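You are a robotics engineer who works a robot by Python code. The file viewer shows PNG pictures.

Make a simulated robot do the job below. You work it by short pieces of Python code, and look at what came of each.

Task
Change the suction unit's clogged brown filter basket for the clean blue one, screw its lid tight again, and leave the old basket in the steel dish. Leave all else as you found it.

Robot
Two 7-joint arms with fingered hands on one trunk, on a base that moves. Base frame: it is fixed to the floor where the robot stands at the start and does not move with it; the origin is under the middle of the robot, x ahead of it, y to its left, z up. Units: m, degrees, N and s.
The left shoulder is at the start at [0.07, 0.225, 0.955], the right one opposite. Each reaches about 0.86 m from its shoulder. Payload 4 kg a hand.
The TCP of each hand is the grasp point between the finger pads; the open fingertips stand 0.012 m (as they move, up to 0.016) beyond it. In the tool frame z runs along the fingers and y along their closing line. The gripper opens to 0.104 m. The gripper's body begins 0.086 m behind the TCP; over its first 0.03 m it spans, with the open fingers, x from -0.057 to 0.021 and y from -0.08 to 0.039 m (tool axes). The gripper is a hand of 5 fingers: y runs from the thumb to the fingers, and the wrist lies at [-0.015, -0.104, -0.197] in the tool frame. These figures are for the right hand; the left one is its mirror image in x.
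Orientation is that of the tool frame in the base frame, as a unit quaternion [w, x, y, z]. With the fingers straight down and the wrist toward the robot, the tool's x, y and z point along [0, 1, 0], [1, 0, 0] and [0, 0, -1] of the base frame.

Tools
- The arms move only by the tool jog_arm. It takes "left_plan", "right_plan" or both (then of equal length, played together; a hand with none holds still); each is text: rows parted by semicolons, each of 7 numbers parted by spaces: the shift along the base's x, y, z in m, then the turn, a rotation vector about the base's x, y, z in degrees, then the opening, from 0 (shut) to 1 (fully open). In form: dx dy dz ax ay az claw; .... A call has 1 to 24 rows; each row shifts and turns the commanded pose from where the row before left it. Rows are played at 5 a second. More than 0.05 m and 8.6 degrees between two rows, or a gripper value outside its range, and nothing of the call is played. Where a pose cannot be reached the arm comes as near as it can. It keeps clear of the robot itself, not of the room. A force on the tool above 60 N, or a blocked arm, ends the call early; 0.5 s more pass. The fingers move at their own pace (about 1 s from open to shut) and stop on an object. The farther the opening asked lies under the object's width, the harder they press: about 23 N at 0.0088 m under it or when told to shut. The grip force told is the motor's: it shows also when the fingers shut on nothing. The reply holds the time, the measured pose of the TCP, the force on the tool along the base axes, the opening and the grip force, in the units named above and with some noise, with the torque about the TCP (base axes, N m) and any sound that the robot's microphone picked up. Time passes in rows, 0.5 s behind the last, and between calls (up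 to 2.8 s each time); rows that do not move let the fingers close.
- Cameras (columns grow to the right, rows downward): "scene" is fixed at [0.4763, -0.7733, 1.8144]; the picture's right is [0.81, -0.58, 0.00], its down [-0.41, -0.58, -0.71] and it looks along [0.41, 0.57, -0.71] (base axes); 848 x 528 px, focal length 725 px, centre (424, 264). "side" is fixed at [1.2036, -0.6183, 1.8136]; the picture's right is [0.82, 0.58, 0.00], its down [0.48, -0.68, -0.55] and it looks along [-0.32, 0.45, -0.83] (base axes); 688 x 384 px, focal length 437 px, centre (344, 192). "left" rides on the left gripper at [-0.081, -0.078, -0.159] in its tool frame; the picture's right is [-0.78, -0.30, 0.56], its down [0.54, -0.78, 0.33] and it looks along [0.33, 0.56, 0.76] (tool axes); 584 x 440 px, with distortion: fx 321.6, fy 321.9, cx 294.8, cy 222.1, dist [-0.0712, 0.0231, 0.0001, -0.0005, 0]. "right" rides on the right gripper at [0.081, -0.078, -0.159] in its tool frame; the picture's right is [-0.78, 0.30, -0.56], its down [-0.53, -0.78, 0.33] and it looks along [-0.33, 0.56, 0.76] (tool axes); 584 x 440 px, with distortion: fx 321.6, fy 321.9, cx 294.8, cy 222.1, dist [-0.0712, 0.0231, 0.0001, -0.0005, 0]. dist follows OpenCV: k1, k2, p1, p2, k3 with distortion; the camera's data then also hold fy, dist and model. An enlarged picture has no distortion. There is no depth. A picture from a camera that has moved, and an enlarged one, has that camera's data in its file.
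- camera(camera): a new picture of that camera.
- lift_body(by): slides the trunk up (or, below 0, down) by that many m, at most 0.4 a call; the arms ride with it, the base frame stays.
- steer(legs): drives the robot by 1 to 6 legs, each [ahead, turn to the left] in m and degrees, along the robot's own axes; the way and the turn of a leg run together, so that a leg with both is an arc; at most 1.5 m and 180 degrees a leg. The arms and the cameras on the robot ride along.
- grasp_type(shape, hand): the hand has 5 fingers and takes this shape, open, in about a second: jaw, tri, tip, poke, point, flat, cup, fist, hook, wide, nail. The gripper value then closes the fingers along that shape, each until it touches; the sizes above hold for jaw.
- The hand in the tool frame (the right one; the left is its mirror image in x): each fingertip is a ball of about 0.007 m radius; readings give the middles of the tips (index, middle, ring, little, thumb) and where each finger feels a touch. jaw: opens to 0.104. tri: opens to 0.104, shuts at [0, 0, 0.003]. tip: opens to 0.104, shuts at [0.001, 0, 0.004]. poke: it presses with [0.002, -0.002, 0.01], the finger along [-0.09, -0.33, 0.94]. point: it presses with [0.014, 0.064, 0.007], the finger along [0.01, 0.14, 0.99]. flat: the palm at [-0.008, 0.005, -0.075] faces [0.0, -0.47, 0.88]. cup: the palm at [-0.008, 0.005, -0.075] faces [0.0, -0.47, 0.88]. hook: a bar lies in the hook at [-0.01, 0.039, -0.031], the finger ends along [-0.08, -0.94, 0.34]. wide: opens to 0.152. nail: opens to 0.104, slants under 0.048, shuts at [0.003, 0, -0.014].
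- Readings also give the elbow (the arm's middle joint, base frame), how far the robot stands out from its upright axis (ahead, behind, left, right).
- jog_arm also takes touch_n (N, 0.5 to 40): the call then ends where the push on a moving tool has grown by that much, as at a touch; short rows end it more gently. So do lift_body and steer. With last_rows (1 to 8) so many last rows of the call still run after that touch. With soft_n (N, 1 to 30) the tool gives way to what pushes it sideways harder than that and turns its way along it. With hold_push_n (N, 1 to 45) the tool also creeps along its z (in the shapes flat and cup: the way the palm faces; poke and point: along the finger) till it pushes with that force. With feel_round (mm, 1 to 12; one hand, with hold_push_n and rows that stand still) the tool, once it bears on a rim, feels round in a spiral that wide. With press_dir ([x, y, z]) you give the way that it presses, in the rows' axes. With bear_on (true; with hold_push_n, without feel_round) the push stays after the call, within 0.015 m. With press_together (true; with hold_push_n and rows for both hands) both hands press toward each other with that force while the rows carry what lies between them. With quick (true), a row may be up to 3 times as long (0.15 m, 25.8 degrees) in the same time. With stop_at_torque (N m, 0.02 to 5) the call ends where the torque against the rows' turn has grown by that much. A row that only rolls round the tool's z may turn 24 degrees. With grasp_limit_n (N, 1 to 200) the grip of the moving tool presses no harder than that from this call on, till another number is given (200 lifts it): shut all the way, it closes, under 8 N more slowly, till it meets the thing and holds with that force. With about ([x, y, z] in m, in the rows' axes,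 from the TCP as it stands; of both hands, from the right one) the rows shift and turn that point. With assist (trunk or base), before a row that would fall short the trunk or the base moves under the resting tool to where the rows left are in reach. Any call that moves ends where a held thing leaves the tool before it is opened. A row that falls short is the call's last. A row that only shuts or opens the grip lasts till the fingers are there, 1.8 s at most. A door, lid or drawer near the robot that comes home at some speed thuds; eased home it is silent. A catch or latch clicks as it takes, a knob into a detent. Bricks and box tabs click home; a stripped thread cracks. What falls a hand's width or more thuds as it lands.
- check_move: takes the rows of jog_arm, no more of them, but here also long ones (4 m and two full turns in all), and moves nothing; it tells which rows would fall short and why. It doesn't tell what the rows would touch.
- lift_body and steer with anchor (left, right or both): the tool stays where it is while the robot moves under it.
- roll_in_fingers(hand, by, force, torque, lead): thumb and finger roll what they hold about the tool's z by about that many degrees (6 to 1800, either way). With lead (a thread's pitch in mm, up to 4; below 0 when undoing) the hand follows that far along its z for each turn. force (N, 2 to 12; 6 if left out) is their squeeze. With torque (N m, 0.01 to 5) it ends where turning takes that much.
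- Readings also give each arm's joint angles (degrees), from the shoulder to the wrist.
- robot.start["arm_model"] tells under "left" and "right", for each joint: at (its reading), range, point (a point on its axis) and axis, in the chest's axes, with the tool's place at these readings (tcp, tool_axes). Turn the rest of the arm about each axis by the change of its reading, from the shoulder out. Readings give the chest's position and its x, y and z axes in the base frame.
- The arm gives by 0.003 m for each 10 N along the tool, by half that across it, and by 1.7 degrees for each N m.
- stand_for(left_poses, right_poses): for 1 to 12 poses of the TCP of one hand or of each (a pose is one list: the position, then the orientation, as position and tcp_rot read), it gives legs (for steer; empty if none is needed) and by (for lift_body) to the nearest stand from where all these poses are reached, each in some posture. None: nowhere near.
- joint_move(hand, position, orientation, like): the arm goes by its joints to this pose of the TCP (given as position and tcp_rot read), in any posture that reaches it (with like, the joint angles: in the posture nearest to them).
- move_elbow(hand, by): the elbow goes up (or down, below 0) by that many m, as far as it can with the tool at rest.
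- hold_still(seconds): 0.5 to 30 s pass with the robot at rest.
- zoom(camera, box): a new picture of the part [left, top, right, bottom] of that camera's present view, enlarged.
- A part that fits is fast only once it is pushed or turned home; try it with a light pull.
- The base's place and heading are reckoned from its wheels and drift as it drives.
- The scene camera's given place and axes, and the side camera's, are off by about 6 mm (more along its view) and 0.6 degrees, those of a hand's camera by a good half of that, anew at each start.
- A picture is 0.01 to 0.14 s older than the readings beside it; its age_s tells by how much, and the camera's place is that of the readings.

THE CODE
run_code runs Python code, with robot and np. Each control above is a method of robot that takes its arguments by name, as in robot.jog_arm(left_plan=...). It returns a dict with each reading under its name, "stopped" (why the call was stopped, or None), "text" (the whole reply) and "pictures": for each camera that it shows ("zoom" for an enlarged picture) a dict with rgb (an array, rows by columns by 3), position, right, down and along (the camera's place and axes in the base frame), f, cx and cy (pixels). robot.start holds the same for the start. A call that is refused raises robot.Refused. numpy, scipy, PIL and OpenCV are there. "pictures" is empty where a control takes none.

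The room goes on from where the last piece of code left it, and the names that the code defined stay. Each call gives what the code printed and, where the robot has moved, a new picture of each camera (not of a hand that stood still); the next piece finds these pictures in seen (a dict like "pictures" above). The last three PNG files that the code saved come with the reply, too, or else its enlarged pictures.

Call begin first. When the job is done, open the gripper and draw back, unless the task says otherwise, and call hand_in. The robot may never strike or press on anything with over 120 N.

Request:
begin()

```text
The code runs in /workdir/runs/start0.
clock: 0.0
left_position: [0.6102, -0.0189, 1.1663]
left_tcp_rot: [0.0, 0.707, 0.708, 0.001]
left_wrist_force: [0.3, 0.2, 0.0]
left_wrist_torque: [-0.01, -0.02, 0.02]
left_gripper_width: 0.1037
left_grip_force: 0.0
left_shape: jaw
left_fingertips: [[-0.0058, 0.0576, 0.0025], [0.0112, 0.0592, 0.0043], [0.0281, 0.0603, 0.0003], [0.0425, 0.0577, -0.0188], [-0.0001, -0.0596, 0.0016]]
left_joint angles: [127.4, -15.7, -45.8, 15.7, 47.0, -101.3, 27.1]
left_elbow: [0.3133, 0.119, 1.1606]
right_position: [0.4635, -0.3979, 1.1178]
right_tcp_rot: [0.0, 0.707, 0.708, 0.0]
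right_wrist_force: [-0.5, 0.2, -0.2]
right_wrist_torque: [0.0, -0.02, 0.02]
right_gripper_width: 0.1038
right_grip_force: 0.0
right_shape: jaw
right_fingertips: [[0.0058, 0.0578, 0.0027], [-0.0104, 0.0587, 0.0038], [-0.0279, 0.0589, -0.0002], [-0.043, 0.0569, -0.019], [0.0001, -0.0587, 0.0021]]
right_joint angles: [118.7, 59.8, -57.1, 85.0, -97.0, 115.2, -157.5]
right_elbow: [0.2222, -0.5008, 1.051]
trunk travel left (down, up): [-0.45, 0.49]
robot x, y, heading: [-0.0029, -0.0014, -0.3]
stands out: [0.687, 0.27, 0.308, 0.574]
chest position: [-0.0, -0.0012, 0.9555]
chest axes: [[1.0, 0.0, -0.0002], [0.0, 1.0, 0.0002], [0.0002, -0.0002, 1.0]]
at 0 s; pictures: scene, right, left, side
```

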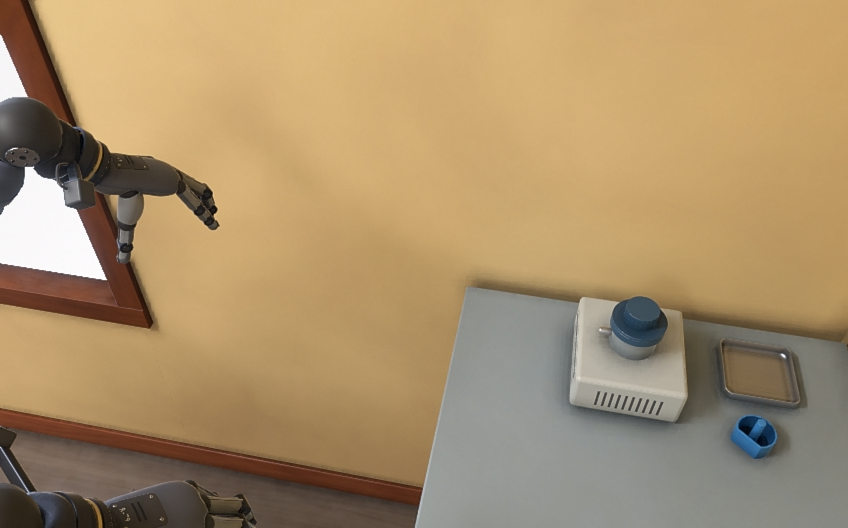

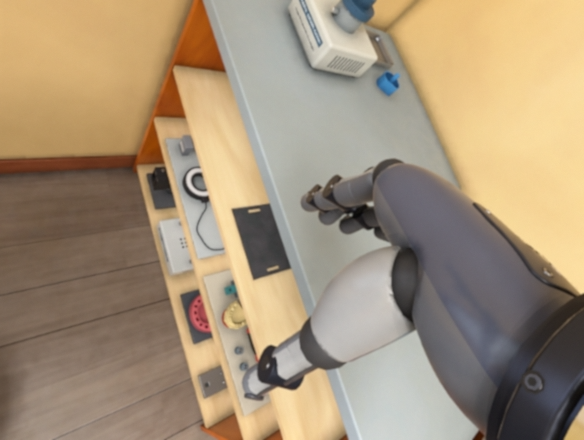

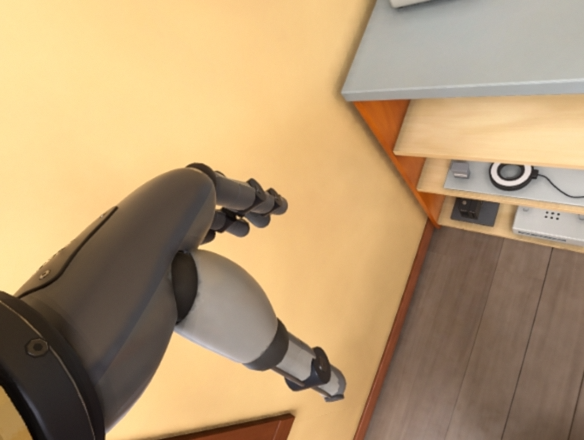

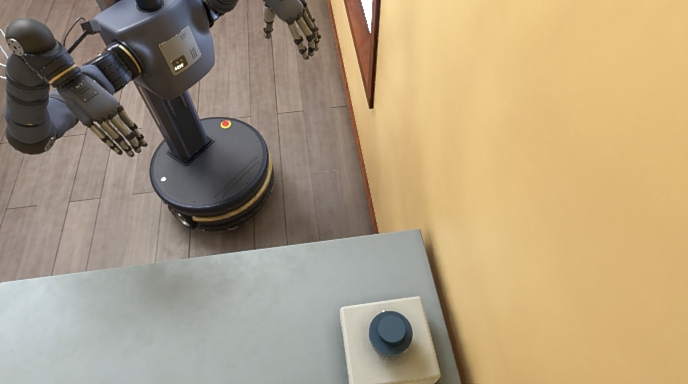

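```python
from PIL import Image
print(robot.start.keys())
print(robot.start['arm_model'])
for k,v in robot.start['pictures'].items():
    print(k,{a:b for a,b in v.items() if a!='rgb'})
z=robot.zoom(camera='scene',box=[550,270,830,480])
Image.fromarray(z['pictures']['zoom']['rgb']).save('z1.png')
print({a:b for a,b in z['pictures']['zoom'].items() if a!='rgb'})
z=robot.zoom(camera='side',box=[320,270,480,384])
Image.fromarray(z['pictures']['zoom']['rgb']).save('z2.png')
z=robot.zoom(camera='right',box=[270,0,430,120])
Image.fromarray(z['pictures']['zoom']['rgb']).save('z3.png')
```

```text
dict_keys(['stopped', 'text', 'clock', 'left_position', 'left_tcp_rot', 'left_wrist_force', 'left_wrist_torque', 'left_gripper_width', 'left_grip_force', 'left_shape', 'left_fingertips', 'left_joint angles', 'left_elbow', 'right_position', 'right_tcp_rot', 'right_wrist_force', 'right_wrist_torque', 'right_gripper_width', 'right_grip_force', 'right_shape', 'right_fingertips', 'right_joint angles', 'right_elbow', 'trunk travel left (down, up)', 'robot x, y, heading', 'stands out', 'chest position', 'chest axes', 'pictures', 'arm_model'])
{'left': {'at': [127.4, -15.66, -45.78, 15.72, 47.02, -101.26, 27.14], 'range': [[-66.0, 170.0], [-23.0, 147.0], [-147.0, 147.0], [2.0, 144.0], [-164.0, 164.0], [-115.0, 115.0], [-172.0, 172.0]], 'point': [[0.0698, 0.1552, 0.0], [0.0698, 0.2252, 0.0], [0.1456, 0.1985, 0.0579], [0.3107, 0.1224, 0.2018], [0.3835, 0.0899, 0.2642], [0.5057, -0.0043, 0.4078], [0.5388, -0.0043, 0.3639]], 'axis': [[0.0, -1.0, 0.0002], [-0.6075, 0.0002, 0.7944], [-0.7649, 0.2698, -0.585], [0.2858, -0.6717, -0.6835], [-0.5799, 0.4466, -0.6814], [-0.3633, -0.8903, -0.2744], [-0.6019, -0.0005, 0.7985]], 'slides': [False, False, False, False, False, False, False], 'tcp': [0.6102, -0.0192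, 0.2106], 'tool_axes': [[-0.0011, 1.0, -0.0002], [1.0, 0.0011, 0.0002], [0.0002, -0.0002, -1.0]]}, 'right': {'at': [118.71, 59.78, -57.08, 85.02, -96.98, 115.16, -157.53], 'range': [[-66.0, 170.0], [-23.0, 147.0], [-147.0, 147.0], [2.0, 144.0], [-164.0, 164.0], [-115.0, 115.0], [-172.0, 172.0]], 'point': [[0.0698, -0.1548, 0.0001], [0.0698, -0.2248, 0.0001], [0.1135, -0.3103, 0.0241], [0.223, -0.5015, 0.0965], [0.272, -0.4851, 0.1835], [0.3589, -0.4121, 0.3612], [0.392, -0.4122, 0.3173]], 'axis': [[0.0, -1.0, 0.0002], [0.4805, -0.0002, -0.877], [0.4415, -0.864, 0.242], [-0.8151, -0.2734, 0.5107], [0.412, 0.3461, 0.8429], [-0.3052, 0.924, -0.2302], [0.6019, -0.0002, -0.7985]], 'slides': [False, False, False, False, False, False, False], 'tcp': [0.4633, -0.3972, 0.164], 'tool_axes': [[0.0, 1.0, -0.0002], [1.0, 0.0, 0.0002], [0.0002, -0.0002, -1.0]]}}
scene {'position': array([ 0.4763, -0.7733,  1.8144]), 'right': array([ 0.8123, -0.5833,  0.    ]), 'down': array([-0.413 , -0.5751, -0.7062]), 'along': array([ 0.4119,  0.5736, -0.708 ]), 'f': 725.3, 'cx': 424.0, 'cy': 264.0, 'age_s': 0.075}
right {'position': array([ 0.3844, -0.3165,  1.2767]), 'right': array([ 0.2966, -0.7767,  0.5556]), 'down': array([-0.7765, -0.5349, -0.3331]), 'along': array([ 0.5559, -0.3326, -0.7618]), 'f': 321.6, 'cx': 294.8, 'cy': 222.1, 'fy': 321.9, 'dist': array([-0.0712,  0.0231,  0.0001, -0.0005,  0.    ]), 'model': 'radial', 'age_s': 0.043}
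left {'position': array([ 0.5334, -0.1008,  1.3238]), 'right': array([-0.2965, -0.7761, -0.5565]), 'down': array([-0.7772,  0.5348, -0.3318]), 'along': array([ 0.5551,  0.3342, -0.7618]), 'f': 321.6, 'cx': 294.8, 'cy': 222.1, 'fy': 321.9, 'dist': array([-0.0712,  0.0231,  0.0001, -0.0005,  0.    ]), 'model': 'radial', 'age_s': 0.042}
side {'position': array([ 1.2036, -0.6183,  1.8136]), 'right': array([0.8169, 0.5768, 0.    ]), 'down': array([ 0.4815, -0.682 , -0.5504]), 'along': array([-0.3175,  0.4496, -0.8349]), 'f': 437.2, 'cx': 344.0, 'cy': 192.0, 'age_s': 0.07}
{'position': array([ 0.4763, -0.7733,  1.8144]), 'right': array([ 0.8123, -0.5833,  0.    ]), 'down': array([-0.413 , -0.5751, -0.7062]), 'along': array([ 0.4119,  0.5736, -0.708 ]), 'f': 1823.7, 'cx': -218.1, 'cy': -15.1, 'age_s': 0.075}
at 0 s; pictures: z1.png, z2.png, z3.png
```

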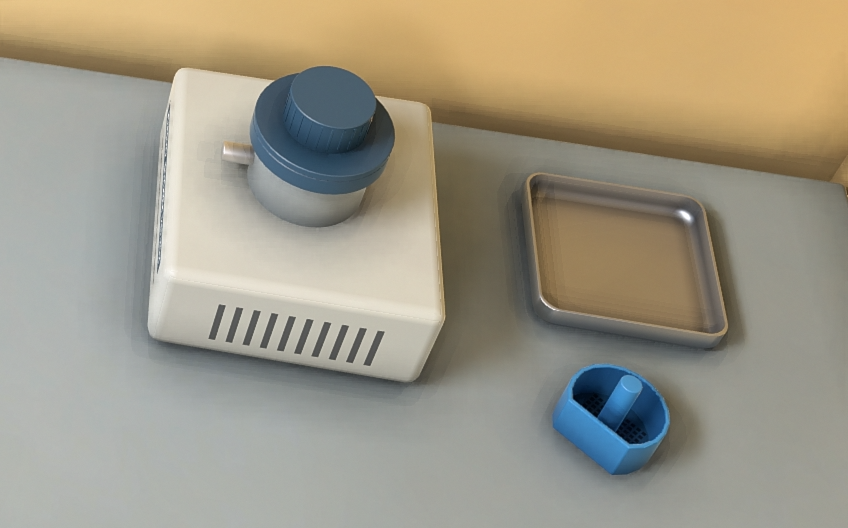

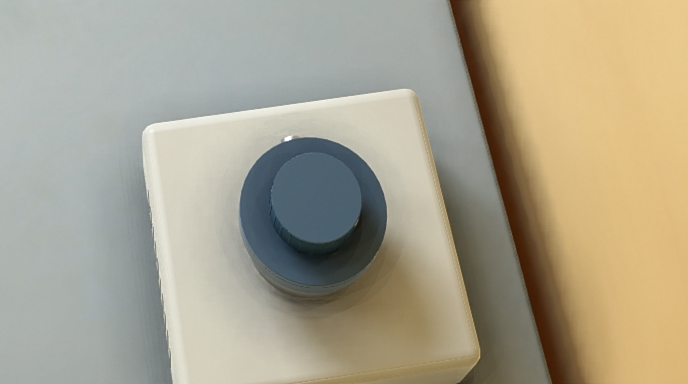

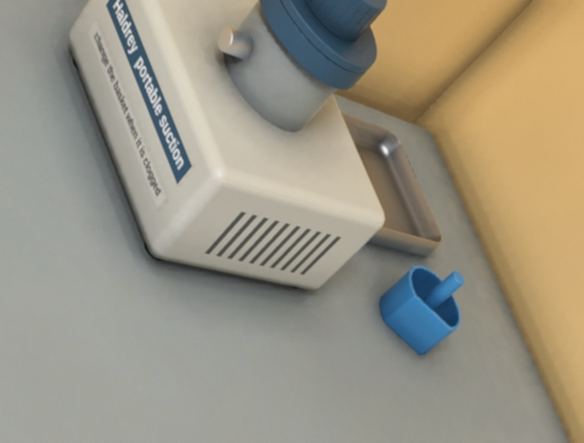

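```python
import cv2
from scipy.spatial.transform import Rotation as Rot
np.set_printoptions(precision=4,suppress=True,linewidth=160)
def ray(c,u,v):
    if 'dist' in c and c.get('dist') is not None:
        K=np.array([[c['f'],0,c['cx']],[0,c.get('fy',c['f']),c['cy']],[0,0,1]])
        p=cv2.undistortPoints(np.array([[[u,v]]],float),K,np.array(c['dist'],float))[0,0]
    else:
        p=((u-c['cx'])/c['f'],(v-c['cy'])/c['f'])
    d=np.array(c['along'])+p[0]*np.array(c['right'])+p[1]*np.array(c['down'])
    return np.array(c['position'],float),d/np.linalg.norm(d)
def tri(*obs):
    A=np.zeros((3,3));b=np.zeros(3);rs=[]
    for c,u,v in obs:
        o,d=ray(c,u,v);M=np.eye(3)-np.outer(d,d);A+=M;b+=M@o;rs.append((o,d))
    p=np.linalg.solve(A,b)
    return p,[float(np.linalg.norm(np.cross(p-o,d))) for o,d in rs]
def onz(c,u,v,z):
    o,d=ray(c,u,v);return o+d*(z-o[2])/d[2]
def proj(c,P):
    P=np.atleast_2d(np.array(P,float))-np.array(c['position'])
    X=np.stack([P@np.array(c['right']),P@np.array(c['down']),P@np.array(c['along'])],1)
    x=X[:,0]/X[:,2];y=X[:,1]/X[:,2]
    if c.get('dist') is not None:
        k1,k2,p1,p2,k3=c['dist'];r2=x*x+y*y;f=1+k1*r2+k2*r2*r2+k3*r2**3
        x,y=x*f+2*p1*x*y+p2*(r2+2*x*x),y*f+p1*(r2+2*y*y)+2*p2*x*y
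    return np.stack([x*c['f']+c['cx'],y*c.get('fy',c['f'])+c['cy']],1)
def zoom(cam,box,name=None):
    z=robot.zoom(camera=cam,box=box)['pictures']['zoom']
    if name: Image.fromarray(z['rgb']).save(name)
    return z
S=robot.start['pictures']
zs=zoom('scene',[550,270,830,480]); zd=zoom('side',[320,270,480,384]); zr=zoom('right',[270,0,430,120])
print('knob top',tri((zs,332,97),(zd,316,197)))
print('nozzle tip',tri((zs,223,151),(zr,226,42)))
print('stem top',tri((zs,631,384),(zr,458,277)))
print('counter corner',tri((S['scene'],468,287),(S['side'],420,230),(S['left'],342,94)))
print('unit top corner FR',tri((zs,168,272),(zd,147,129),(zr,219,176)))
print('unit top corner FL',tri((zs,181,70),(zd,412,92)))
print('unit top corner BR',tri((zs,443,318),(zr,384,219)))
print('dish corner',tri((zs,722,338),(zr,439,241)))
```

```text
knob top (array([ 1.143 , -0.3866,  1.0214]), [0.004000749174708382, 0.0040007491747084106])
nozzle tip (array([ 1.0975, -0.3581,  0.9765]), [0.0026969498260026813, 0.00269694982600273])
stem top (array([ 1.1931, -0.5895,  0.9367]), [0.005474607828381276, 0.00547460782838123])
counter corner (array([ 1.0595, -0.0972,  0.8689]), [0.0032084617841173575, 0.0036309111210341125, 0.0018184688966817464])
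unit top corner FR (array([ 1.0299, -0.3904,  0.9505]), [0.005895522340626637, 0.005880820021228778, 0.004179912008282545])
unit top corner FL (array([ 1.1509, -0.2735,  0.9386]), [0.003934281329480601, 0.003934281329480663])
unit top corner BR (array([ 1.1271, -0.5052,  0.9565]), [0.005100644235642503, 0.005100644235642689])
dish corner (array([ 1.2944, -0.5923,  0.9016]), [0.007716867553709232, 0.007716867553709133])
at 0 s; pictures: 005_zoom.png, 006_zoom.png, 007_zoom.png
```

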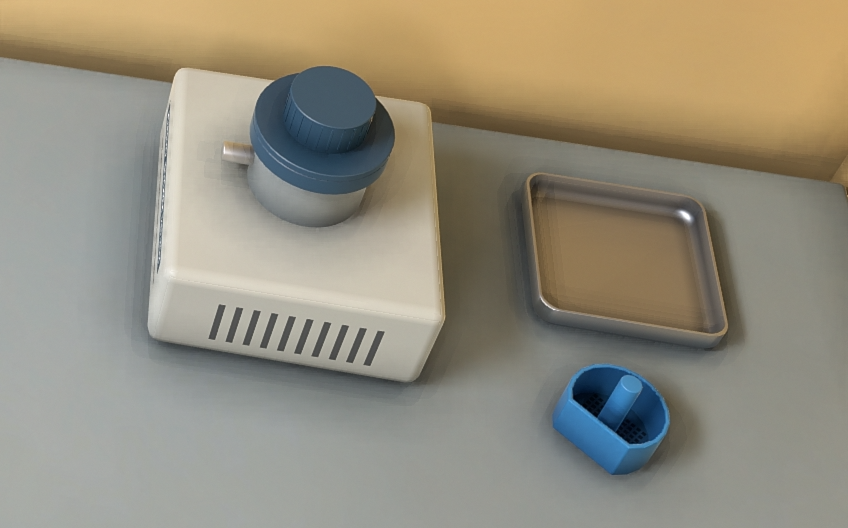

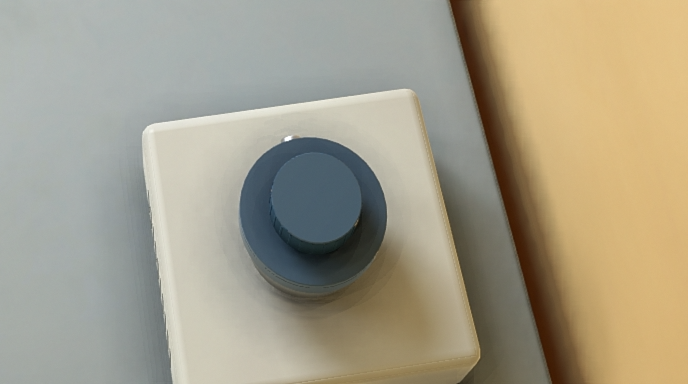

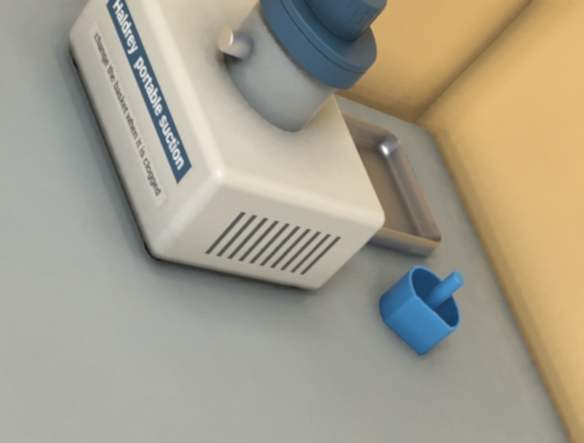

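```python
zc=0.87
for n,pts in {'scene':[(468,287),(416,527),(847,343)],'side':[(420,230),(0,283),(463,383)],'left':[(342,94),(583,95),(378,0)],'right':[(203,0),(350,439),(390,35),(458,185)]}.items():
    for u,v in pts: print(n,(u,v),onz(S[n],u,v,zc))
print('floor wall')
for n,pts in {'scene':[(0,425),(420,503)],'side':[(372,230),(329,0)],'left':[(358,439),(428,225),(583,250)],'right':[(0,171),(137,167),(205,428)]}.items():
    for u,v in pts: print(n,(u,v),onz(S[n],u,v,0))
print('base', [onz(S['side'],u,v,0.25) for u,v in [(150,175),(268,150),(215,118),(205,212)]])
print('dish',[onz(zs,u,v,0.89) for u,v in [(528,174),(702,196),(728,340),(535,312)]])
print('unit',[onz(zs,u,v,0.945) for u,v in [(178,68),(431,102),(445,320),(164,274)]])
print('basket',[onz(zs,u,v,0.90) for u,v in [(570,398),(630,446),(670,415),(605,365)]])
```

```text
scene (468, 287) [ 1.0557 -0.101   0.87  ]
scene (416, 527) [ 0.7243 -0.4094  0.87  ]
scene (847, 343) [ 1.4878 -0.5678  0.87  ]
side (420, 230) [ 1.0607 -0.0939  0.87  ]
side (0, 283) [ 0.3489 -0.7636  0.87  ]
side (463, 383) [ 1.3047 -0.3475  0.87  ]
left (342, 94) [ 1.0596 -0.0987  0.87  ]
left (583, 95) [ 0.7697 -0.3461  0.87  ]
left (378, 0) [ 1.2274 -0.2731  0.87  ]
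right (203, 0) [ 0.9893 -0.1516  0.87  ]
right (350, 439) [ 0.4157 -0.6992  0.87  ]
right (390, 35) [ 1.5327 -0.5744  0.87  ]
right (458, 185) [ 1.1324 -0.944   0.87  ]
floor wall
scene (0, 425) [0.1519 0.8778 0.    ]
scene (420, 503) [ 0.9996 -0.0263  0.    ]
side (372, 230) [0.7448 0.2595 0.    ]
side (329, 0) [-0.4993  1.6115  0.    ]
left (358, 439) [0.4789 0.5559 0.    ]
left (428, 225) [ 1.0953 -0.0828  0.    ]
left (583, 250) [ 0.7407 -0.4498  0.    ]
right (0, 171) [0.7967 0.2007 0.    ]
right (137, 167) [ 1.0911 -0.1233  0.    ]
right (205, 428) [ 0.3379 -0.8332  0.    ]
base [array([-0.1394, -0.1951,  0.25  ]), array([0.1924, 0.2112, 0.25  ]), array([-0.1456,  0.214 ,  0.25  ]), array([ 0.1943, -0.191 ,  0.25  ])]
dish [array([ 1.3062, -0.4475,  0.89  ]), array([ 1.3822, -0.5243,  0.89  ]), array([ 1.2994, -0.5994,  0.89  ]), array([ 1.2219, -0.519 ,  0.89  ])]
unit [array([ 1.1452, -0.2791,  0.945 ]), array([ 1.2547, -0.3935,  0.945 ]), array([ 1.1315, -0.5078,  0.945 ]), array([ 1.0241, -0.3914,  0.945 ])]
basket [array([ 1.1815, -0.5718,  0.9   ]), array([ 1.1831, -0.6114,  0.9   ]), array([ 1.2187, -0.6124,  0.9   ]), array([ 1.2167, -0.5696,  0.9   ])]
at 0 s; pictures: none, as the robot has not moved
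```

```python
from scipy.optimize import least_squares
AM=robot.start['arm_model']
def fk(h,q,chest=None):
    m=AM[h];T=np.eye(4);pts=[]
    for i in range(7):
        p=np.array(m['point'][i]);a=np.array(m['axis'][i]);a=a/np.linalg.norm(a)
        pts.append(T[:3,:3]@p+T[:3,3])
        R=Rot.from_rotvec(a*np.radians(q[i]-m['at'][i])).as_matrix()
        E=np.eye(4);E[:3,:3]=R;E[:3,3]=p-R@p;T=T@E
    P=T[:3,:3]@np.array(m['tcp'])+T[:3,3];R=T[:3,:3]@np.array(m['tool_axes']).T
    pts=np.array(pts)
    if chest is not None:
        cp,cR=chest;P=cR@P+cp;R=cR@R;pts=pts@cR.T+cp
    return P,R,pts
def ik(h,P,R,chest,q0,elb=None,w=0.05):
    rg=np.array(AM[h]['range'])
    def f(q):
        p,r,pts=fk(h,q,chest)
        e=[(p-P)*10,Rot.from_matrix(r@R.T).as_rotvec()*2]
        if elb is not None: e.append((pts[3]-elb)*w)
        e.append((q-np.array(q0))*1e-5)
        return np.concatenate(e)
    s=least_squares(f,np.clip(q0,rg[:,0]+3,rg[:,1]-3),bounds=(rg[:,0]+2,rg[:,1]-2))
    p,r,pts=fk(h,s.x,chest)
    return s.x,np.linalg.norm(p-P),np.degrees(np.linalg.norm(Rot.from_matrix(r@R.T).as_rotvec())),pts
def Rdown(yaw):
    c,s=np.cos(np.radians(yaw)),np.sin(np.radians(yaw))
    return np.array([[-s,c,0],[c,s,0],[0,0,-1.]]).T
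def quat(R):
    x,y,z,w=Rot.from_matrix(R).as_quat();return [float(w),float(x),float(y),float(z)]
def mat(q): return Rot.from_quat([q[1],q[2],q[3],q[0]]).as_matrix()
C0=np.array([1.058,-0.098]);th=np.radians(-47);U=np.array([np.cos(th),np.sin(th)]);V=np.array([-np.sin(th),np.cos(th)])
def ab(p): d=np.array(p[:2])-C0;return np.array([d@U,d@V]+list(p[2:]))
def xy(a,b,z=None):
    p=C0+a*U+b*V
    return p if z is None else np.array([p[0],p[1],z])
for h in ['left','right']:
    for q in [[0,0,0,2,0,0,0],[0,0,0,90,0,0,0]]:
        P,R,pts=fk(h,q);print(h,q,P,pts[3],pts[5]);print(R.T)
b=xy(-0.30,-0.40);print('stand',b)
for cz in [1.25,1.35]:
  ch=(np.array([b[0],b[1],cz]),Rot.from_euler('z',-2,degrees=True).as_matrix())
  for name,P,yaws in [('knob',[1.143,-0.387,1.01],[-35,0,30,60,90]),('dish',[1.302,-0.522,0.925],[-30,-10,20]),('basket',[1.198,-0.591,0.92],[-70,-20,30])]:
    for yaw in yaws:
        q,e,er,pts=ik('right',np.array(P),Rdown(yaw),ch,[30,30,0,70,0,0,0],elb=ch[0]+[0.1,-0.45,-0.25])
        print(cz,name,yaw,q.round(0),round(e,3),round(er,1),ab(pts[3]))
```

```text
left [0, 0, 0, 2, 0, 0, 0] [ 0.0531  0.2101 -0.8621] [ 0.0898  0.2252 -0.3301] [ 0.0807  0.2251 -0.6406]
[[-0.      1.     -0.0002]
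 [ 0.8192 -0.0001 -0.5735]
 [-0.5735 -0.0002 -0.8192]]
left [0, 0, 0, 90, 0, 0, 0] [ 0.6202  0.2102 -0.3853] [ 0.0898  0.2252 -0.3301] [ 0.3998  0.2252 -0.35  ]
[[-0.      1.     -0.0002]
 [ 0.6018  0.0002  0.7987]
 [ 0.7987 -0.0001 -0.6018]]
right [0, 0, 0, 2, 0, 0, 0] [ 0.0531 -0.2098 -0.8619] [ 0.0898 -0.2248 -0.3299] [ 0.0807 -0.2249 -0.6405]
[[-0.0001  1.     -0.0001]
 [ 0.8192  0.     -0.5735]
 [-0.5735 -0.0001 -0.8192]]
right [0, 0, 0, 90, 0, 0, 0] [ 0.6202 -0.2096 -0.3852] [ 0.0898 -0.2248 -0.3299] [ 0.3999 -0.2248 -0.3498]
[[-0.0003  1.     -0.0001]
 [ 0.6017  0.0002  0.7987]
 [ 0.7987  0.0002 -0.6017]]
stand [ 0.5609 -0.1514]
1.25 knob -35 [  46.   26.  -36.  103.   13. -110.   62.] 0.0 0.0 [ 0.164  -0.4405  1.0521]
1.25 knob 0 [ 41.  32. -29. 106.  31. -92.  31.] 0.0 0.0 [ 0.1688 -0.4853  1.048 ]
1.25 knob 30 [ 42.  34. -24.  99.  52. -85.  -2.] 0.0 0.0 [ 0.1752 -0.4973  1.0553]
1.25 knob 60 [ 47.  34. -25.  86.  71. -88. -35.] 0.0 0.0 [ 0.1865 -0.4802  1.0739]
1.25 knob 90 [  56.   30.  -30.   70.   81. -100.  -67.] 0.0 0.0 [ 0.1959 -0.44    1.1025]
1.25 dish -30 [ 60.  22. -36.  46.  19. -66.  40.] 0.0 0.0 [ 0.1833 -0.3947  1.1069]
1.25 dish -10 [ 59.  25. -34.  46.  33. -60.  14.] 0.0 0.0 [ 0.1895 -0.4115  1.1065]
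1.25 dish 20 [ 66.  24. -34.  28.  60. -58. -35.] 0.0 0.0 [ 0.1984 -0.3947  1.1408]
1.25 basket -70 [ 48.  30. -30.  67.   6. -94.  75.] 0.0 0.0 [ 0.1788 -0.4585  1.0669]
1.25 basket -20 [ 37.  37. -18.  77.  27. -72.  25.] 0.0 0.0 [ 0.1705 -0.523   1.0492]
1.25 basket 30 [ 45.  39. -16.  57.  64. -72. -43.] 0.0 0.0 [ 0.1913 -0.511   1.0792]
1.35 knob -35 [ 37.  26. -40.  98.   8. -97.  67.] 0.0 0.0 [ 0.141  -0.4678  1.119 ]
1.35 knob 0 [ 32.  32. -32. 100.  25. -78.  32.] 0.0 0.0 [ 0.1438 -0.5119  1.1181]
1.35 knob 30 [ 33.  34. -28.  94.  48. -71.  -6.] 0.0 0.0 [ 0.1509 -0.5191  1.1257]
1.35 knob 60 [ 39.  33. -28.  81.  69. -77. -43.] 0.0 0.0 [ 0.1651 -0.4951  1.1423]
1.35 knob 90 [ 49.  28. -32.  64.  79. -92. -76.] 0.0 0.0 [ 0.1782 -0.4472  1.1695]
1.35 dish -30 [ 59.  16. -40.  26.  19. -48.  41.] 0.0 0.0 [ 0.1638 -0.3641  1.1988]
1.35 dish -10 [ 59.  19. -38.  26.  37. -42.   9.] 0.0 0.0 [ 0.1722 -0.3799  1.199 ]
1.35 dish 20 [ 65.  17. -28.   7.  64. -43. -52.] 0.01 2.3 [ 0.1788 -0.3598  1.233 ]
1.35 basket -70 [ 45.  27. -35.  55.   5. -80.  82.] 0.0 0.0 [ 0.1631 -0.4501  1.148 ]
1.35 basket -20 [ 34.  35. -25.  66.  26. -56.  27.] 0.0 0.0 [ 0.1567 -0.5202  1.1321]
1.35 basket 30 [ 44.  35. -23.  42.  70. -59. -54.] 0.0 0.0 [ 0.1823 -0.4939  1.1658]
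at 0 s; pictures: none, as the robot has not moved
```

```python
def show(r,hands=('left','right')):
    print('t',r.get('clock'),'stopped:',r.get('stopped'),'| base',r.get('robot x, y, heading'),'chest z',r.get('chest position',[0,0,0])[2])
    for h in hands:
        if h+'_position' in r:
            R=mat(r[h+'_tcp_rot'])
            print(h,'P',np.array(r[h+'_position']),'yaw %.1f'%np.degrees(np.arctan2(R[1,1],R[0,1])),'z',R[:,2].round(3),'F',r[h+'_wrist_force'],'T',r[h+'_wrist_torque'],'w',r[h+'_gripper_width'],'g',r[h+'_grip_force'])
            print('    q',r[h+'_joint angles'],'elbow ab',ab(r[h+'_elbow']))
    known=set(robot.start.keys())
    for k in r:
        if k not in known: print('   ',k,':',r[k])
def chest(r): return (np.array(r['chest position']),np.array(r['chest axes']).T)
r=robot.lift_body(by=0.32);show(r);print(r['text'])
ch=chest(r)
PL=np.array([0.38,-0.06,1.10]);RL=Rdown(-45)
q,e,er,pts=ik('left',PL,RL,ch,[10,10,0,110,0,-70,0],elb=ch[0]+[0.1,0.22,-0.33])
print(q,e,er,pts)
PR=np.array([0.42,-0.36,1.15]);RR=Rdown(15)
q2,e,er,pts=ik('right',PR,RR,ch,[30,30,-20,110,20,-80,0],elb=ch[0]+[0.1,-0.45,-0.25])
print(q2,e,er,pts)
```

```text
t 1.3 stopped: the arm was blocked (arm near the robot's body); the commanded pose is now the measured one | base [-0.0028, -0.0014, -0.3] chest z 0.9854
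left P [ 0.6122 -0.0209  1.1949] yaw 0.0 z [ 0.  0. -1.] F [-0.2, -0.4, 0.1] T [0.03, -0.03, 0.01] w 0.1036 g 0.2
    q [127.8, -16.0, -45.0, 14.7, 46.4, -101.1, 26.6] elbow ab [-0.6698 -0.3995  1.1853]
right P [ 0.4647 -0.3991  1.1483] yaw 0.1 z [-0.003  0.003 -1.   ] F [0.4, 0.5, 0.3] T [0.0, 0.0, 0.0] w 0.1036 g 0.1
    q [119.0, 59.6, -57.2, 84.6, -97.0, 115.3, -157.7] elbow ab [-0.2748 -0.8867  1.0808]
    stops so far : 1
clock: 1.3
left_position: [0.6122, -0.0209, 1.1949]
left_tcp_rot: [0.0, 0.707, 0.707, 0.0]
left_wrist_force: [-0.2, -0.4, 0.1]
left_wrist_torque: [0.03, -0.03, 0.01]
left_gripper_width: 0.1036
left_grip_force: 0.2
left_shape: jaw
left_fingertips: [[-0.0058, 0.0576, 0.0025], [0.0112, 0.0592, 0.0043], [0.0281, 0.0603, 0.0003], [0.0425, 0.0577, -0.0188], [-0.0001, -0.0596, 0.0016]]
left_joint angles: [127.8, -16.0, -45.0, 14.7, 46.4, -101.1, 26.6]
left_elbow: [0.309, 0.1194, 1.1853]
right_position: [0.4647, -0.3991, 1.1483]
right_tcp_rot: [-0.002, 0.707, 0.708, 0.0]
right_wrist_force: [0.4, 0.5, 0.3]
right_wrist_torque: [0.0, 0.0, 0.0]
right_gripper_width: 0.1036
right_grip_force: 0.1
right_shape: jaw
right_fingertips: [[0.0058, 0.0578, 0.0027], [-0.0104, 0.0587, 0.0038], [-0.0279, 0.0589, -0.0002], [-0.043, 0.0569, -0.019], [0.0001, -0.0587, 0.0021]]
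right_joint angles: [119.0, 59.6, -57.2, 84.6, -97.0, 115.3, -157.7]
right_elbow: [0.2221, -0.5018, 1.0808]
trunk travel left (down, up): [-0.479, 0.461]
robot x, y, heading: [-0.0028, -0.0014, -0.3]
stands out: [0.687, 0.27, 0.308, 0.574]
chest position: [0.0014, 0.0, 0.9854]
chest axes: [[1.0, 0.0001, -0.001], [-0.0001, 1.0, 0.0009], [0.001, -0.0009, 1.0]]
stops so far: 1
stopped: the arm was blocked (arm near the robot's body); the commanded pose is now the measured one
[ 103.5414    3.3923  -41.6462   99.3957   81.2545 -113.       47.3357] 8.025900710637553e-06 0.003367530132997884 [[0.0712 0.1552 0.9855]
 [0.0712 0.2252 0.9855]
 [0.1673 0.2311 1.0085]
 [0.3888 0.2315 1.0771]
 [0.3785 0.1645 1.1523]
 [0.3167 0.0244 1.2972]
 [0.3401 0.001  1.2533]]
[ 123.2814   63.3542  -60.0811   91.6099   97.9762 -113.       19.3402] 7.818959125823692e-06 0.0026975937591039983 [[ 0.0712 -0.1548  0.9853]
 [ 0.0712 -0.2248  0.9852]
 [ 0.1084 -0.3133  1.0095]
 [ 0.2026 -0.512   1.083 ]
 [ 0.2464 -0.4887  1.1712]
 [ 0.3231 -0.4016  1.3472]
 [ 0.355  -0.393   1.3033]]
at 1 s; pictures: scene, right, left, side
```

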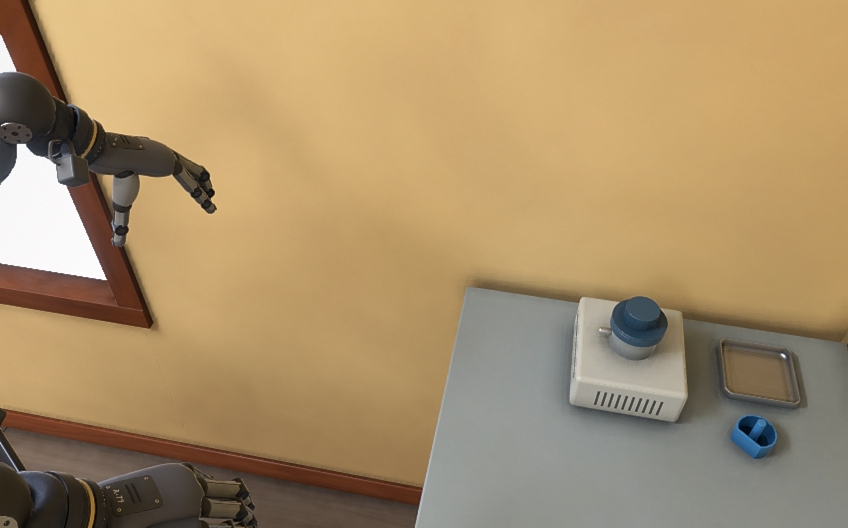

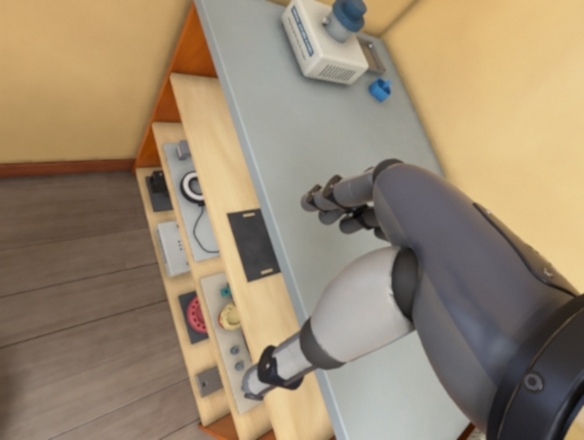

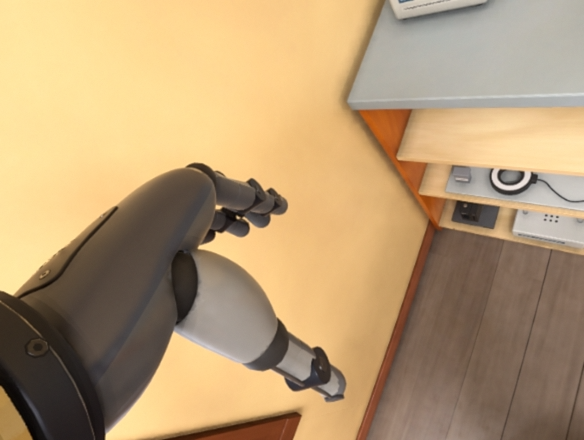

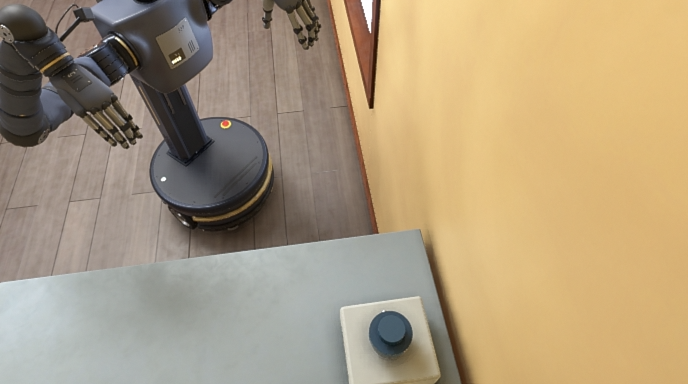

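```python
PL=np.array([0.40,0.02,0.84]);RL=Rdown(-40)
q,e,er,pts=ik('left',PL,RL,ch,[20,15,0,100,0,-70,0],elb=ch[0]+[0.18,0.30,-0.30])
print(q,e,er,pts)
try:
    r=robot.joint_move(hand='left',position=PL.tolist(),orientation=quat(RL),like=q.tolist());show(r)
except robot.Refused as ex: print('refused',ex)
```

```text
[  53.0672   16.1418  -40.8727  133.0064   49.0938 -113.       36.8464] 7.275424338599902e-06 0.002983442864515864 [[0.0712 0.1552 0.9855]
 [0.0712 0.2252 0.9855]
 [0.1471 0.2528 0.9283]
 [0.3364 0.3046 0.8047]
 [0.3475 0.2356 0.878 ]
 [0.3296 0.0986 1.0372]
 [0.3549 0.0773 0.9933]]
t 5.2 stopped: None | base [-0.0029, -0.0014, -0.3] chest z 0.9836
left P [0.4003 0.0203 0.8394] yaw -39.7 z [ 0.002  0.001 -1.   ] F [0.1, -0.3, -0.7] T [-0.03, -0.02, 0.04] w 0.1036 g 0.1
    q [70.9, 29.8, -58.7, 132.8, 60.6, -94.8, 50.1] elbow ab [-0.8237 -0.1924  0.8926]
right P [ 0.464  -0.3968  1.149 ] yaw 0.1 z [ 0.  0. -1.] F [0.3, -0.1, 0.5] T [0.01, -0.04, 0.02] w 0.1036 g 0.2
    q [119.1, 59.6, -57.2, 84.6, -97.0, 115.4, -157.7] elbow ab [-0.2748 -0.8867  1.0808]
    stops so far : 1
at 5 s; pictures: scene, left, side
```

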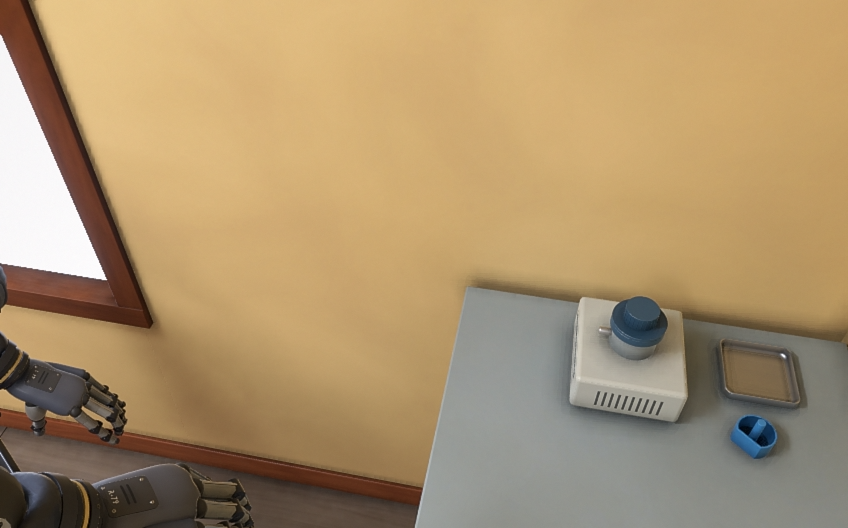

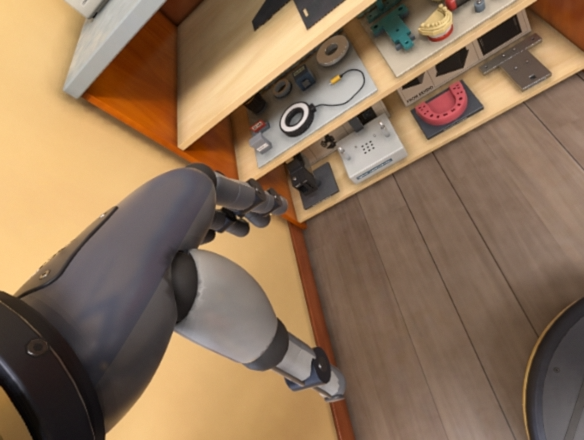

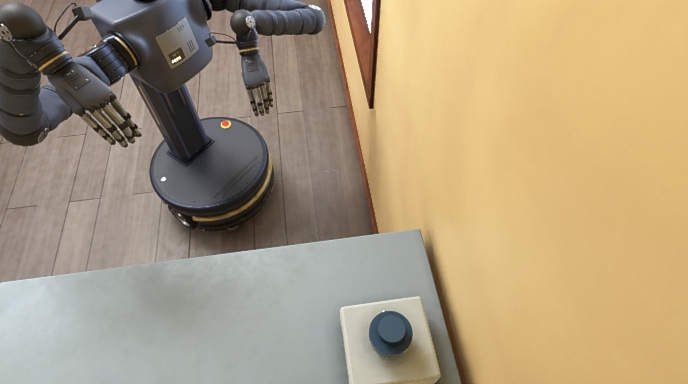

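```python
r=robot.lift_body(by=0.30);show(r)
ch=chest(r)
bs=xy(-0.30,-0.40)
chS=(np.array([bs[0],bs[1],1.28]),Rot.from_euler('z',-2,degrees=True).as_matrix())
for q in [[-15,5,-45,125,0,-30,0],[0,5,-45,115,0,-45,0],[-10,5,-40,120,0,-40,0],[-10,10,-45,125,0,-40,0]]:
    P,R,pts=fk('left',q,chS);print(q,ab(P),R[:,2],ab(pts[3]),ab(pts[5]),fk('left',q)[0])
PR=np.array([0.46,-0.36,1.15]);RR=Rdown(10)
q2,e,er,pts=ik('right',PR,RR,ch,[30,30,-20,110,20,-80,0],elb=ch[0]+[0.1,-0.45,-0.25])
print(q2,e,er,pts[3])
```

```text
t 9.3 stopped: None | base [-0.0029, -0.0014, -0.3] chest z 1.2845
left P [0.4009 0.02   1.1391] yaw -39.7 z [ 0.002  0.001 -1.   ] F [-0.4, -0.8, -0.9] T [0.0, -0.01, -0.01] w 0.1036 g 0.1
    q [71.2, 30.1, -59.4, 132.8, 60.7, -94.3, 50.4] elbow ab [-0.8283 -0.1924  1.1982]
right P [ 0.464  -0.3968  1.4484] yaw 0.1 z [ 0.  0. -1.] F [-0.2, -0.4, 0.5] T [0.0, 0.01, 0.0] w 0.1036 g 0.0
    q [118.6, 59.6, -56.7, 84.9, -97.2, 115.4, -157.6] elbow ab [-0.2761 -0.8837  1.3804]
    stops so far : 1
[-15, 5, -45, 125, 0, -30, 0] [ 0.0379 -0.242   0.9811] [ 0.4096 -0.5659 -0.7155] [-0.471  -0.2317  0.9575] [-0.1742 -0.2193  1.0486] [ 0.3507 -0.1272 -0.2989]
[0, 5, -45, 115, 0, -45, 0] [ 0.0735 -0.1853  0.9236] [ 0.3741 -0.3239 -0.869 ] [-0.4102 -0.171   0.95  ] [-0.1144 -0.1775  1.0446] [ 0.4159 -0.1123 -0.3564]
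[-10, 5, -40, 120, 0, -40, 0] [ 0.0415 -0.1849  0.9246] [ 0.3682 -0.3862 -0.8458] [-0.451  -0.2099  0.9524] [-0.1529 -0.1811  1.0351] [ 0.3936 -0.0893 -0.3554]
[-10, 10, -45, 125, 0, -40, 0] [ 0.0223 -0.2135  0.9415] [ 0.373  -0.4147 -0.83  ] [-0.4709 -0.1911  0.955 ] [-0.1742 -0.1954  1.0469] [ 0.3597 -0.0961 -0.3385]
[  28.0285   46.9019   11.0469  122.9458   58.2587 -109.2061   12.0086] 3.1057718686570583e-06 0.0008978769981105798 [ 0.1916 -0.4684  1.0972]
at 9 s; pictures: scene, right, left, side
```

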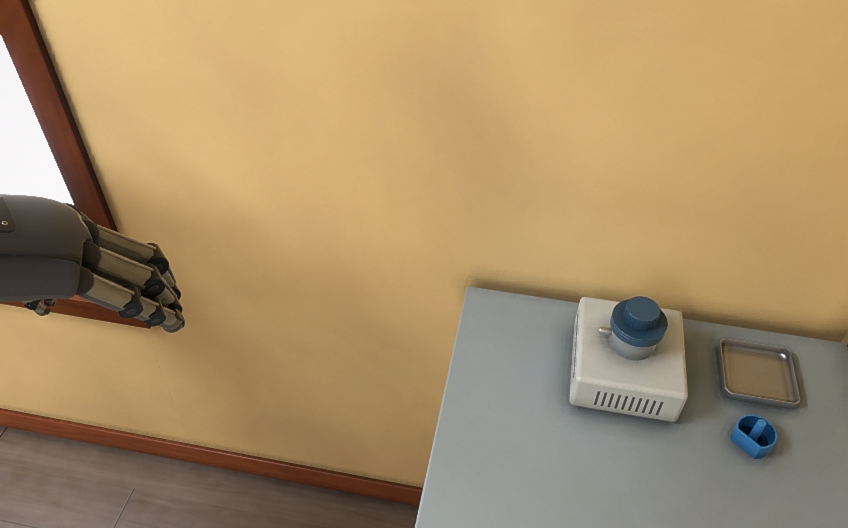

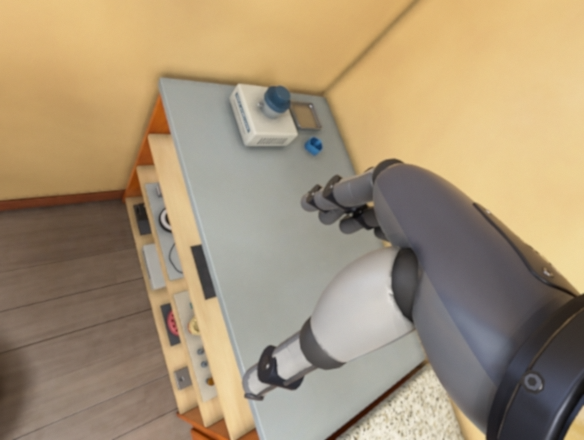

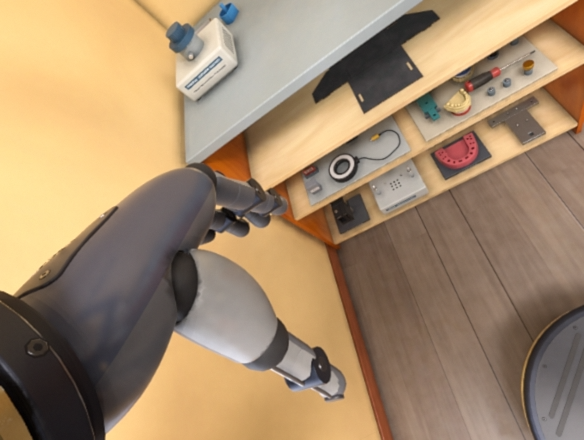

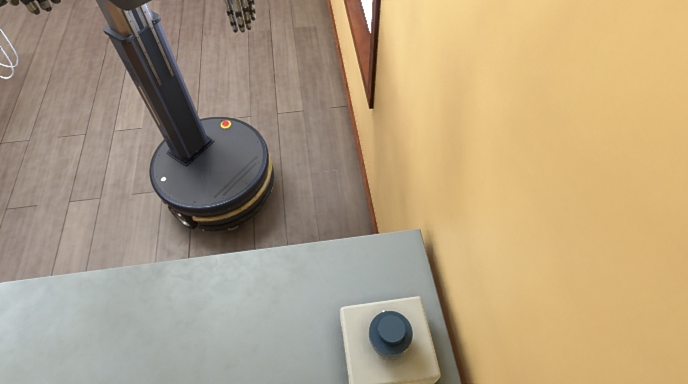

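```python
ql=[-6,8,-40,124,0,-28,0]
P,R,pts=fk('left',ql,chS);print(ab(P),ab(pts[3]),ab(pts[5]))
P,R,pts=fk('left',ql,ch)
try:
    r=robot.joint_move(hand='left',position=P.tolist(),orientation=quat(R),like=ql);show(r)
except robot.Refused as ex: print('refused',ex)
ch=chest(r)
PR=np.array([0.50,-0.38,1.12]);RR=Rdown(10)
q2,e,er,pts=ik('right',PR,RR,ch,[30,30,-20,110,20,-80,0],elb=ch[0]+[0.1,-0.45,-0.2]);print(q2)
try:
    r=robot.joint_move(hand='right',position=PR.tolist(),orientation=quat(RR),like=q2.tolist());show(r)
except robot.Refused as ex: print('refused',ex)
print(r['stands out'],r['left_elbow'])
```

```text
[ 0.0614 -0.1598  1.0106] [-0.4468 -0.1814  0.9516] [-0.1565 -0.1634  1.0607]
t 12.0 stopped: None | base [-0.0029, -0.0014, -0.3] chest z 1.2848
left P [ 0.4247 -0.0851  1.0152] yaw -43.5 z [ 0.594 -0.473 -0.651] F [0.7, 0.1, 0.0] T [-0.02, 0.01, 0.0] w 0.1036 g 0.0
    q [29.3, 29.5, -76.9, 124.1, -38.9, -44.4, 69.7] elbow ab [-0.9167 -0.2934  1.0278]
right P [ 0.464  -0.3969  1.4487] yaw 0.1 z [ 0.  0. -1.] F [0.2, 0.4, -0.4] T [-0.02, 0.01, 0.0] w 0.1036 g 0.1
    q [118.6, 59.6, -56.7, 84.9, -97.2, 115.4, -157.6] elbow ab [-0.2761 -0.8837  1.3804]
    stops so far : 1
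[ 26.6686  50.5542   5.0646 114.1804  57.3652 -97.6191   8.4254]
t 17.6 stopped: None | base [-0.0029, -0.0014, -0.3] chest z 1.2843
left P [ 0.4252 -0.085   1.0151] yaw -43.3 z [ 0.593 -0.474 -0.65 ] F [-0.5, -0.5, -0.1] T [0.0, 0.05, -0.03] w 0.1036 g 0.0
    q [29.4, 29.5, -76.9, 124.1, -38.6, -44.5, 69.6] elbow ab [-0.9116 -0.2921  1.0313]
right P [ 0.5    -0.3808  1.12  ] yaw 9.8 z [-0.002  0.001 -1.   ] F [-0.1, 0.2, -0.2] T [-0.02, -0.01, 0.03] w 0.1036 g 0.1
    q [27.4, 68.1, -8.0, 114.3, 68.4, -81.2, 17.0] elbow ab [-0.3097 -0.9613  1.1832]
    stops so far : 1
[0.578, 0.27, 0.438, 0.607] [0.2226, 0.3695, 1.0313]
at 18 s; pictures: scene, right, left, side
```

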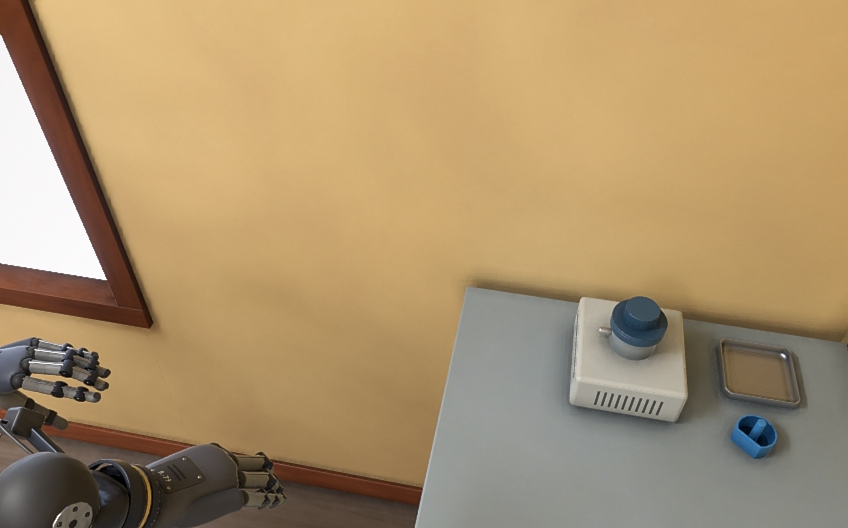

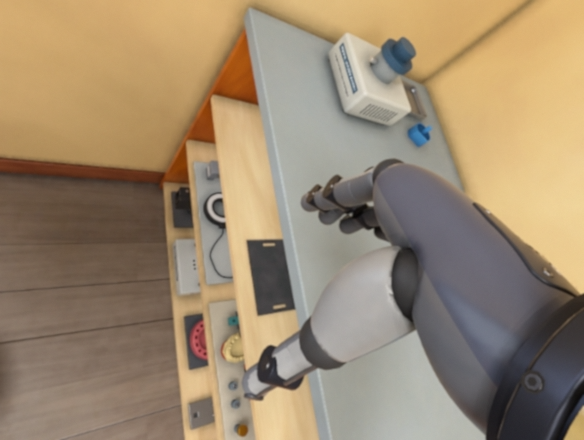

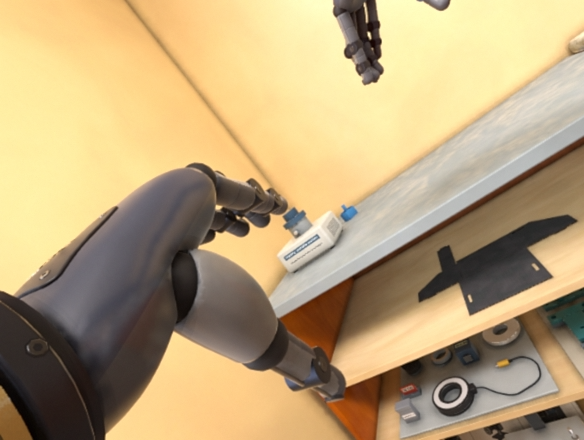

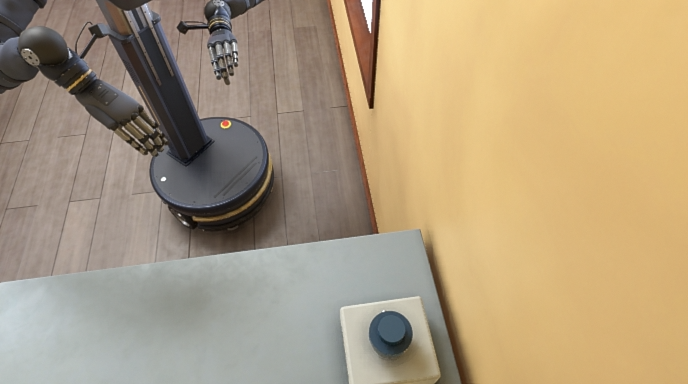

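```python
r=robot.move_elbow(hand='left',by=-0.08);show(r,['left']);print(r['stands out'],r['left_elbow'])
r=robot.hold_still(seconds=2);show(r,['left']);print(r['stands out'],r['left_elbow'])
```

```text
t 18.9 stopped: None | base [-0.0029, -0.0014, -0.3] chest z 1.2836
left P [ 0.4242 -0.0856  1.0154] yaw -43.3 z [ 0.592 -0.477 -0.65 ] F [-0.9, 0.1, 0.2] T [-0.01, -0.02, -0.02] w 0.1036 g 0.2
    q [1.4, 15.7, -47.9, 124.1, -15.0, -29.4, 23.0] elbow ab [-0.9511 -0.4338  0.963 ]
    stops so far : 1
[0.578, 0.27, 0.373, 0.607] [0.0921, 0.3017, 0.963]
t 20.9 stopped: None | base [-0.0029, -0.0014, -0.3] chest z 1.2836
left P [ 0.4248 -0.0852  1.0152] yaw -43.4 z [ 0.594 -0.472 -0.651] F [0.6, -0.8, 0.4] T [0.0, 0.0, 0.02] w 0.1036 g 0.2
    q [1.5, 15.7, -48.0, 124.1, -15.3, -29.4, 23.3] elbow ab [-0.947  -0.4377  0.9642]
    left_mean force : [0.14, 0.05, -0.03]
    right_mean force : [0.02, -0.02, -0.09]
    stops so far : 1
[0.578, 0.27, 0.373, 0.607] [0.092, 0.2961, 0.9642]
at 21 s; pictures: scene, side
```

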